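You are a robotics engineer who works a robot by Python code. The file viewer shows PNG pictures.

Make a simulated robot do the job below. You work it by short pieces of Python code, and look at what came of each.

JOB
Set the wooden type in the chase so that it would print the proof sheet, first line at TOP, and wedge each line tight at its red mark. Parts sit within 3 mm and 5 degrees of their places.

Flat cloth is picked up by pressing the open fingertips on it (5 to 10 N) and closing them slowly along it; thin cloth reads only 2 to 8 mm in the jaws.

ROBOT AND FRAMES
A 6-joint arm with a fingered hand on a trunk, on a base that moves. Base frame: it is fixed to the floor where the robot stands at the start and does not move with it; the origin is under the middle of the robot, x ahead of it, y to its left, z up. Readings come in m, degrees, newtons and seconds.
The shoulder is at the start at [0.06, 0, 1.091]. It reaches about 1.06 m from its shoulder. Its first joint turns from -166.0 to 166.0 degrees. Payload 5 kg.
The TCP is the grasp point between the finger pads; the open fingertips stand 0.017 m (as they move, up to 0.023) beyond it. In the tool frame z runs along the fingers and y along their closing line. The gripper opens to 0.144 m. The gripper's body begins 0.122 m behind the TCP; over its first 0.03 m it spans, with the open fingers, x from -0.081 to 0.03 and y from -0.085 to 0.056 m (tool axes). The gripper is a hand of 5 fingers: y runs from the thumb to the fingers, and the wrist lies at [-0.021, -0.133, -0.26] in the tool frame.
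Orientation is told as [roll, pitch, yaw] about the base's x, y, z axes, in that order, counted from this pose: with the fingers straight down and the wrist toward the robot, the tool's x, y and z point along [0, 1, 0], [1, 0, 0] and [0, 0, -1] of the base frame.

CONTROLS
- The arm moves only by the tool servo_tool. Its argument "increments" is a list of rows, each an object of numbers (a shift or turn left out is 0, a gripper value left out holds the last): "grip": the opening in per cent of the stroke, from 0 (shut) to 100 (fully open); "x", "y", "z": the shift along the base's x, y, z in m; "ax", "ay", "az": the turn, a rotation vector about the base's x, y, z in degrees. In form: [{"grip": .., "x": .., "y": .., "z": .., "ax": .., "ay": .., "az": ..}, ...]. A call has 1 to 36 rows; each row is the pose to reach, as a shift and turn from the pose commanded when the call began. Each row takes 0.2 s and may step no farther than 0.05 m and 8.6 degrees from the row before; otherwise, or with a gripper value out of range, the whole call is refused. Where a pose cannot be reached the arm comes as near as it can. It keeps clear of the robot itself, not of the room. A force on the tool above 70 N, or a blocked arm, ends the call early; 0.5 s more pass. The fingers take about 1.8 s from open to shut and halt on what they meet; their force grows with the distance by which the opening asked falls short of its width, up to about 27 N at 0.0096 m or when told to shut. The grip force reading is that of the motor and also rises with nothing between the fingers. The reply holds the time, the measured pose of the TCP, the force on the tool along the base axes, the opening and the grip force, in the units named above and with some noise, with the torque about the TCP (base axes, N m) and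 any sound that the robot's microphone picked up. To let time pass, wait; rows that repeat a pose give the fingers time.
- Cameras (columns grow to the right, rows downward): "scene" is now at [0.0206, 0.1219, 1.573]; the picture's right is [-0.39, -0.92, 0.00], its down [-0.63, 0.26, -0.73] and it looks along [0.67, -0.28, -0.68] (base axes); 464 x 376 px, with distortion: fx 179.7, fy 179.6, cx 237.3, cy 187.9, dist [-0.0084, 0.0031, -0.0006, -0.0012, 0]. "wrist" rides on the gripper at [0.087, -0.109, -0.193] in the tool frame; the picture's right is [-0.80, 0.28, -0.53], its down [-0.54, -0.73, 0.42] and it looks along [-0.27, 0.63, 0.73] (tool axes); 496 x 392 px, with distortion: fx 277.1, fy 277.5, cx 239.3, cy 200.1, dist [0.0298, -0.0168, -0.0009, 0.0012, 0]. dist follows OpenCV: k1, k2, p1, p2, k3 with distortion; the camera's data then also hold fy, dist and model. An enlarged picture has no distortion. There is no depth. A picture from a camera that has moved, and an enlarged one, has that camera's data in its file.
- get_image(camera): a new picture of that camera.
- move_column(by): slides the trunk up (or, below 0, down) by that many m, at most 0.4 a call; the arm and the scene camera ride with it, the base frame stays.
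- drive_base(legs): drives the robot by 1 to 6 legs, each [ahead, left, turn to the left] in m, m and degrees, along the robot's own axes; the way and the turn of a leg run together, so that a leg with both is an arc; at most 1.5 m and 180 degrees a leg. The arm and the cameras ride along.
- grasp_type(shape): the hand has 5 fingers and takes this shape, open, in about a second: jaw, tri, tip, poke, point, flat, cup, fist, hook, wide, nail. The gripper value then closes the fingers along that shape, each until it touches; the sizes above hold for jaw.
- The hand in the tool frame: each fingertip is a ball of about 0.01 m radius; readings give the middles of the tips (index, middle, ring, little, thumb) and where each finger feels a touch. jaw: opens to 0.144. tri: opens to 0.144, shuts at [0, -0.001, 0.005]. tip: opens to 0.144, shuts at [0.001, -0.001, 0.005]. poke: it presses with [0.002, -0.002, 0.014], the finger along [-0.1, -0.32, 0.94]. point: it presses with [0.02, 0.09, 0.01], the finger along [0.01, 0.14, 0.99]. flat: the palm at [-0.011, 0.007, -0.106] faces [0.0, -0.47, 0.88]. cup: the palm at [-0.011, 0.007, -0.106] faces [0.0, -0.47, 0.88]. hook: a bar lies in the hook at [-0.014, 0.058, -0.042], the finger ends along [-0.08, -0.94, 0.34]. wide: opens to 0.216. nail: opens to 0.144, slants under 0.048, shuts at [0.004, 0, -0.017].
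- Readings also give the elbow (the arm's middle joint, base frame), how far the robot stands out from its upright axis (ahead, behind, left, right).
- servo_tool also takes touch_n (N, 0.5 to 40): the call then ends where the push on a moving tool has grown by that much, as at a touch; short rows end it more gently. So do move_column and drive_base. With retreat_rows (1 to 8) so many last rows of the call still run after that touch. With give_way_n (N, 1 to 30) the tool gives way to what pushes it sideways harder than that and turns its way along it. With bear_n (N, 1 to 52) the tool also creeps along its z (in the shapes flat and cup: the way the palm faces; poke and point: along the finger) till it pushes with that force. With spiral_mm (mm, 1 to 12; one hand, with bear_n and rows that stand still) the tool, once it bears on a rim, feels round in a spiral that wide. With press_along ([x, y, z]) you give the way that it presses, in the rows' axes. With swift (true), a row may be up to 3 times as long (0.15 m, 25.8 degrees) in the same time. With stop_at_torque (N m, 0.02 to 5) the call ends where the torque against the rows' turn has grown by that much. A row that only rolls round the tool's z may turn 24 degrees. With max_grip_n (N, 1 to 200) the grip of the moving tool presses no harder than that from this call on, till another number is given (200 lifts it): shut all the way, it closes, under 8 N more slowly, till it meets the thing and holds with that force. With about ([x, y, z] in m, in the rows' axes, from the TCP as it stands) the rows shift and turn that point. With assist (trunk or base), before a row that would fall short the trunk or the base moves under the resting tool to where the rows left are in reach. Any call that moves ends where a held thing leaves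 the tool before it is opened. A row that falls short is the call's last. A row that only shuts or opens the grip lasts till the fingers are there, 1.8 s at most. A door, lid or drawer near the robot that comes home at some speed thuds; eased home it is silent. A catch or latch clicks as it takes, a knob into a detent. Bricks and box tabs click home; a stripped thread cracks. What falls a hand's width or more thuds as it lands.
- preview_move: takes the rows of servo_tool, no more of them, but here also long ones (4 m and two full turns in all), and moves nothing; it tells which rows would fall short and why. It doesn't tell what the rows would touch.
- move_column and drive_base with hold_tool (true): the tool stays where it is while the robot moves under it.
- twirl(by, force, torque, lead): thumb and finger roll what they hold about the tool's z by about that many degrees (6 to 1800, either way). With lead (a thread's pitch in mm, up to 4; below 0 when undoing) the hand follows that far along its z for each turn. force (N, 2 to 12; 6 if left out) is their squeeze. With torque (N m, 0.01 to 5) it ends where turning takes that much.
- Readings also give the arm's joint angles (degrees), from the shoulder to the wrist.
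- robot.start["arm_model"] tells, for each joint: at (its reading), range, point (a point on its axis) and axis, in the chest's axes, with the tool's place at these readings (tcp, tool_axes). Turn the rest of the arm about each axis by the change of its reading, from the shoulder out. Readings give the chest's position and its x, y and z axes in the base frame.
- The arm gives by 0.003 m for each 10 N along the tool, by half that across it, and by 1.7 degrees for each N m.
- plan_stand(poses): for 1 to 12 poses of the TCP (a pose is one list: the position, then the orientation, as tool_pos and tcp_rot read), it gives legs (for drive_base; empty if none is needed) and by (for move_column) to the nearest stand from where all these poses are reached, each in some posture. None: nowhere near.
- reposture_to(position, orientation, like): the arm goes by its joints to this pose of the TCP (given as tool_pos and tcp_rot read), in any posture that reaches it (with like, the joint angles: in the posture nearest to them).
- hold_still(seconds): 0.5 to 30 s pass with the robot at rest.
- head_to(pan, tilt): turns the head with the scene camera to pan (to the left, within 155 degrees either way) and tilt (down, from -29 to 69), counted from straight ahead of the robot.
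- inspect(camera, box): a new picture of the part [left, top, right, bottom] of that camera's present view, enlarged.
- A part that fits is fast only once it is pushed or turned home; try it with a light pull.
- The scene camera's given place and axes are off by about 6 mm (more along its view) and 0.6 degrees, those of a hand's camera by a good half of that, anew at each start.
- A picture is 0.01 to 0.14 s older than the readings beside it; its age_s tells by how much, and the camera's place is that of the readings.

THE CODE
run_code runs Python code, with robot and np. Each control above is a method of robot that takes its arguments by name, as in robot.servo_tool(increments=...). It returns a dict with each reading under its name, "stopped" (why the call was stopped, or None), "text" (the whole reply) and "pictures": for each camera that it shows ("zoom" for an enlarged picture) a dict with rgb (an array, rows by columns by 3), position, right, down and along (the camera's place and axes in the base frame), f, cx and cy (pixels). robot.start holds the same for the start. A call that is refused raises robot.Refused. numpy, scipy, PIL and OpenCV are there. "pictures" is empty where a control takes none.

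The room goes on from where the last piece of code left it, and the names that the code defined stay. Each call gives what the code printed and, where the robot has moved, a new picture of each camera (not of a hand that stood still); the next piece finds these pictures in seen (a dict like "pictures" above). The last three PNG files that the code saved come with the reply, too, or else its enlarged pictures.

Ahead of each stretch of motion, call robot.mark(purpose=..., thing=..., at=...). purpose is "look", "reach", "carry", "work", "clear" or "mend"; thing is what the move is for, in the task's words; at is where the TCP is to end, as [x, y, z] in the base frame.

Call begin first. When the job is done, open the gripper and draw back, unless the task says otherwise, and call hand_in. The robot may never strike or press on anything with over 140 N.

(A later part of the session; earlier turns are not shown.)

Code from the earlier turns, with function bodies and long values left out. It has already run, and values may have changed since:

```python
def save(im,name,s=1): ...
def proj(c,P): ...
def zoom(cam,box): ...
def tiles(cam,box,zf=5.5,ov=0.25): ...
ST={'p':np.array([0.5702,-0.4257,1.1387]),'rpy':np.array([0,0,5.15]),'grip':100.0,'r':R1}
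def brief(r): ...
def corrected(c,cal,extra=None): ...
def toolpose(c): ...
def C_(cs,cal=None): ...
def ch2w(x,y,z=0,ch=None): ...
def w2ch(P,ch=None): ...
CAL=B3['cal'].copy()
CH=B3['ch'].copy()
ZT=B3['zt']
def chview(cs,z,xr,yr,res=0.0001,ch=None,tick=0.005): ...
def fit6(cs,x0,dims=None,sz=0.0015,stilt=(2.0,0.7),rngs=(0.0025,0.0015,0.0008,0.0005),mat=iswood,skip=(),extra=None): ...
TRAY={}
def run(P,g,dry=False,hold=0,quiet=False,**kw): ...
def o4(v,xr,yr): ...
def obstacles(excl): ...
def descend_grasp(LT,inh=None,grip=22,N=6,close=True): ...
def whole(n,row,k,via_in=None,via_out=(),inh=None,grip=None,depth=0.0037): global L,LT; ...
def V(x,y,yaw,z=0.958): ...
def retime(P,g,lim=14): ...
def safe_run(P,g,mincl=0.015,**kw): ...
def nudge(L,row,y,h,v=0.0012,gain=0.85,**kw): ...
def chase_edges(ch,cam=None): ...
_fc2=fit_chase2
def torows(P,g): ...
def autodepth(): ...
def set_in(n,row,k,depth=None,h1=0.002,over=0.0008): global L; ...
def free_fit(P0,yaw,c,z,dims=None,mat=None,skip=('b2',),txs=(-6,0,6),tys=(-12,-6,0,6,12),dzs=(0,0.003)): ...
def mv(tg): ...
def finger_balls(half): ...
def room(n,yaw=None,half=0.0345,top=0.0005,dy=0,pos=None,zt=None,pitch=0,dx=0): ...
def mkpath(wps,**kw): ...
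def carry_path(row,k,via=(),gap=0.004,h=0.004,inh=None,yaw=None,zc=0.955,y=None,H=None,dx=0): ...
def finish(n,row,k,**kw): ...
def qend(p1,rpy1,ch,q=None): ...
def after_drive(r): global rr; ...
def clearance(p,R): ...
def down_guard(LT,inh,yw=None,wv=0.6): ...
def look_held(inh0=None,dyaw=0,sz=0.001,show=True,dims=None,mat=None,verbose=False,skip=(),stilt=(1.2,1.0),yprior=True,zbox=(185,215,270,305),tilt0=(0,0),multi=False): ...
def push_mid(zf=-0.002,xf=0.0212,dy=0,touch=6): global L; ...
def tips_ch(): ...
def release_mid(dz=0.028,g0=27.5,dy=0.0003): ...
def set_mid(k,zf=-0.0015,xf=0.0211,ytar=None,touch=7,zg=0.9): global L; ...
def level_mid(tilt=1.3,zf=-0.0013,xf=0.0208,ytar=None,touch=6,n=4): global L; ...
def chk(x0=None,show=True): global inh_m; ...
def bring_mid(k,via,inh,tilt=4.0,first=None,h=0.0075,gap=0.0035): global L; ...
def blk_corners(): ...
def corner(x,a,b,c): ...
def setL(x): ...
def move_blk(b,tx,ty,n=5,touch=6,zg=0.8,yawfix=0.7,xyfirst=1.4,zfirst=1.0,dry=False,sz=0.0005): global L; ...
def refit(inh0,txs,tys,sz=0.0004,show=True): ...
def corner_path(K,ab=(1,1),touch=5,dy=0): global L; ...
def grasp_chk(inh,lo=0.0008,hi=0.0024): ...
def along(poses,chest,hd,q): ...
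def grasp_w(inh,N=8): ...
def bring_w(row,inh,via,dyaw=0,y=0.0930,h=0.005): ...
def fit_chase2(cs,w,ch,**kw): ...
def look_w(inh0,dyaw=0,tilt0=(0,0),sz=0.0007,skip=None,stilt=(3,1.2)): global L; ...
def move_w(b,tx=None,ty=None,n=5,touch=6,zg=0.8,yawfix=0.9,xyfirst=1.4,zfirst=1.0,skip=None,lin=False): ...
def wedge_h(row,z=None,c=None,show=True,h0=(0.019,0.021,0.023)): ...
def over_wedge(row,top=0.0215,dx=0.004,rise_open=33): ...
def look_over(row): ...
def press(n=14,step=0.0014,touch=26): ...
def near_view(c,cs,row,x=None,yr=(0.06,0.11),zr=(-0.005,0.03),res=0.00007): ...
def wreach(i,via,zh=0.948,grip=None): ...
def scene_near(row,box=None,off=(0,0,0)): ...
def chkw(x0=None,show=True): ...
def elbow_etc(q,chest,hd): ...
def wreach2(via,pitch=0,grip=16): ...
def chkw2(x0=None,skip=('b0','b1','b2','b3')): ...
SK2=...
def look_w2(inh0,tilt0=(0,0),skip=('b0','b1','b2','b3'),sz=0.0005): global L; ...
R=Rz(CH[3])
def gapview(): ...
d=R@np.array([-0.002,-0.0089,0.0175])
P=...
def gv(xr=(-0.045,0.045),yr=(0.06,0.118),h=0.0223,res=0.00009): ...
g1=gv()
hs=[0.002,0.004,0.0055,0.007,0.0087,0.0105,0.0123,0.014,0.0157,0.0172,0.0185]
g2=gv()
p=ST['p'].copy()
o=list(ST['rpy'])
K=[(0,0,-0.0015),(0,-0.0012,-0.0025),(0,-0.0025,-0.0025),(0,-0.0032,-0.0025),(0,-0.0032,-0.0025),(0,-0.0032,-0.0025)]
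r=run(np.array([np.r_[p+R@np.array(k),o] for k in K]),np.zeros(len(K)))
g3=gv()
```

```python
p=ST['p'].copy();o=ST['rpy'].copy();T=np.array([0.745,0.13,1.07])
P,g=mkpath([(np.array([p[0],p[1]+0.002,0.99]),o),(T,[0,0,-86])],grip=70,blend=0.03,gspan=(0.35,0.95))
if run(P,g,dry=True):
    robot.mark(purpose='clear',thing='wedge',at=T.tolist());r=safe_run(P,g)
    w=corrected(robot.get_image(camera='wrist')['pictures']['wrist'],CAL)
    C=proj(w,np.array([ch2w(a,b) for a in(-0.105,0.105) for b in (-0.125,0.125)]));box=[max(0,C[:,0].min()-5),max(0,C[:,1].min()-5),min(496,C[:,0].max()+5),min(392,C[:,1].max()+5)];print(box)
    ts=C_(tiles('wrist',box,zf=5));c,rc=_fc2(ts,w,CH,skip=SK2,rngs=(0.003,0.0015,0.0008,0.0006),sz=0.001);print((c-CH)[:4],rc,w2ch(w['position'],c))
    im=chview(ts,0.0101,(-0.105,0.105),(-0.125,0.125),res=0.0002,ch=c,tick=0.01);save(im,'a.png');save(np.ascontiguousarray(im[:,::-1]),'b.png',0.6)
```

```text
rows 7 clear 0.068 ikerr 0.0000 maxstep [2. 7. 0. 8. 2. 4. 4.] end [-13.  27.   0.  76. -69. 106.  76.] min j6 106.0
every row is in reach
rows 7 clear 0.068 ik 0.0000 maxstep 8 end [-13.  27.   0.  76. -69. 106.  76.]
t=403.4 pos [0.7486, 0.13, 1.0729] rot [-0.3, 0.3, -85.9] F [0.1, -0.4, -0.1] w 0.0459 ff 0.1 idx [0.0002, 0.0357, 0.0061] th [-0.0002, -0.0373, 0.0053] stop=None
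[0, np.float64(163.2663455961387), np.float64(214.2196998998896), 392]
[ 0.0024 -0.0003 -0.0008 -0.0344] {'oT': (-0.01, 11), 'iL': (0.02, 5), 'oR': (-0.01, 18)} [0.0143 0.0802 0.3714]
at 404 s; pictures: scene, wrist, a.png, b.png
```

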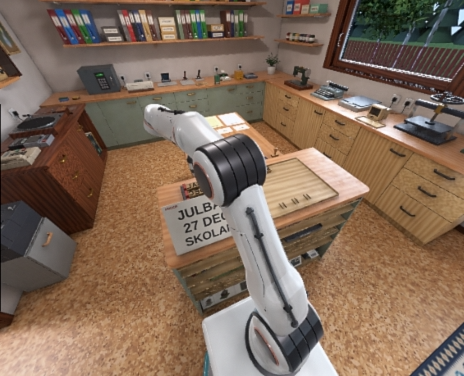

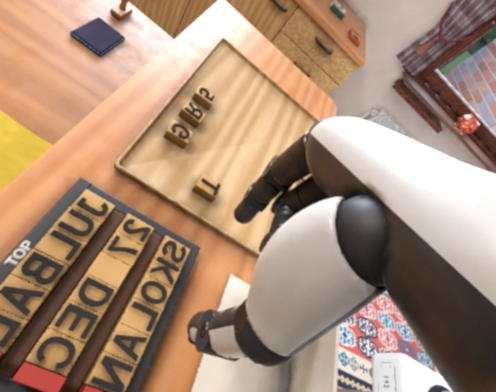

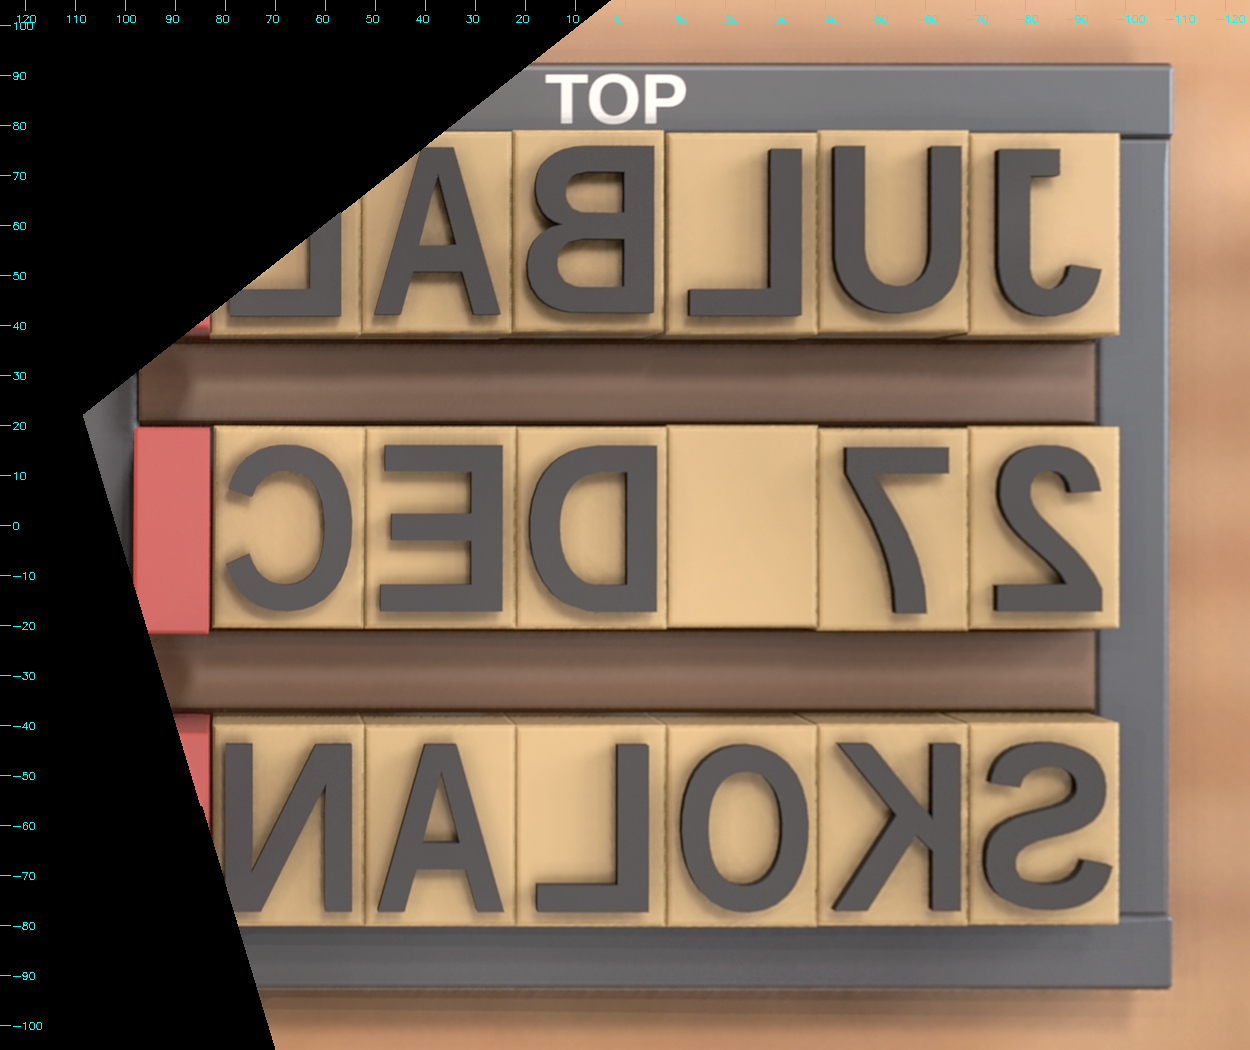

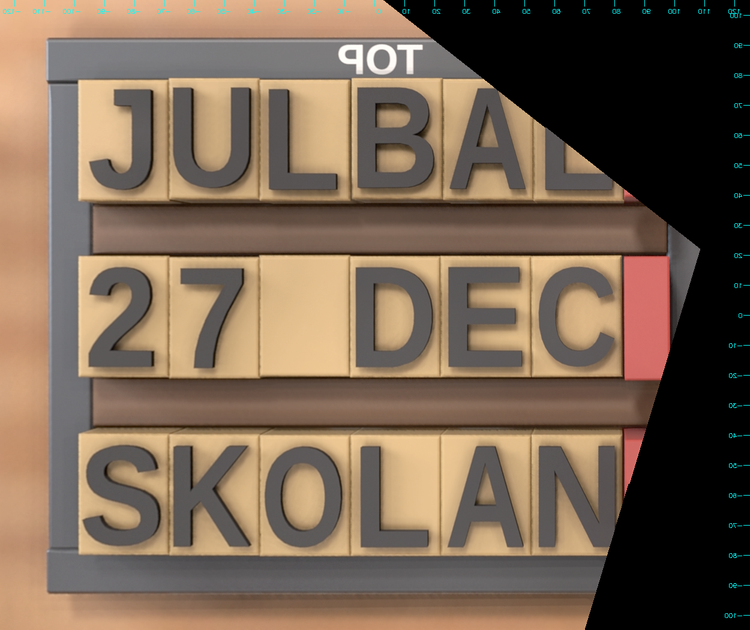

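```python
r=robot.hold_still(seconds=1.0);print(brief(r))
s=robot.get_image(camera='scene')['pictures']['scene']
z=zoom('scene',[160,150,345,265]);save(z['rgb'],'a.png',2)
w=corrected(robot.get_image(camera='wrist')['pictures']['wrist'],CAL)
ts2=C_(tiles('wrist',[140,70,250,220],zf=4))
for n in ['G','R','5','T']:
    x,rs=fit6([min(ts2,key=lambda c_:np.linalg.norm(proj(c_,np.array([*TRAY[n][:2],ZT]))-[248,196]))],[*TRAY[n][:2],ZT,TRAY[n][2]],rngs=(0.005,0.003,0.0015,0.0008));print(n,((x[:2]-TRAY[n][:2])*1e3).round(1),round(x[3]-TRAY[n][2],1))
```

```text
t=404.8 pos [0.7468, 0.1286, 1.0733] rot [-0.4, 0.2, -85.9] F [0.5, 0.0, 0.7] w 0.1029 ff 0.0 idx [-0.0005, 0.06, 0.0055] th [-0.0003, -0.0622, 0.0051] stop=None
G [1.2 0.9] 0.4
R [ 0.5 -1.3] -0.4
5 [-0.1  0.2] 0.3
T [0.9 1.4] -0.1
at 405 s; pictures: scene, wrist, a.png
```

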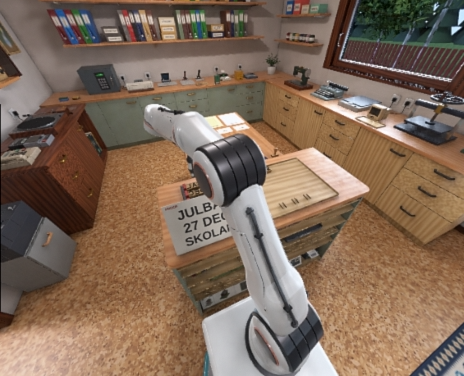

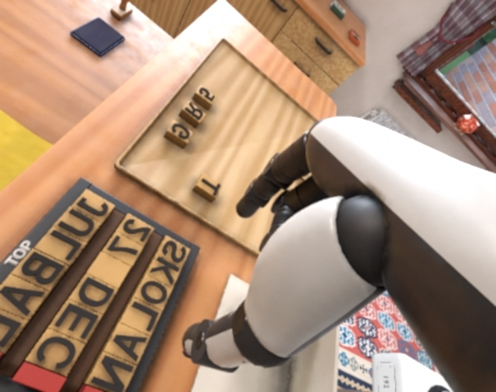

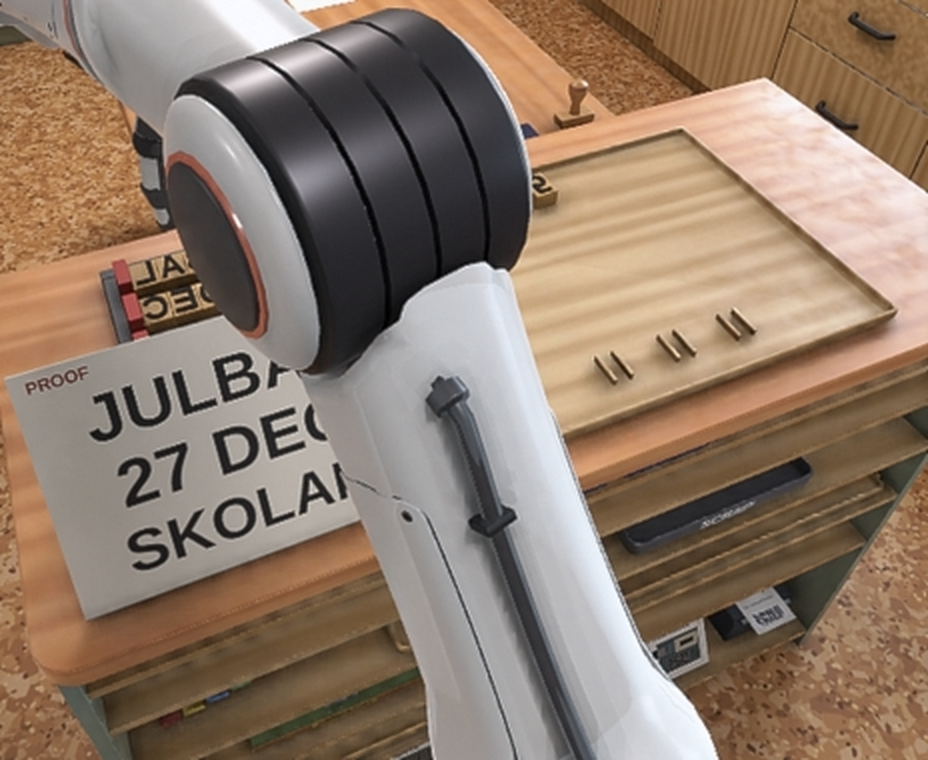

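Request:
hand_in()

```text
Handed in.
```

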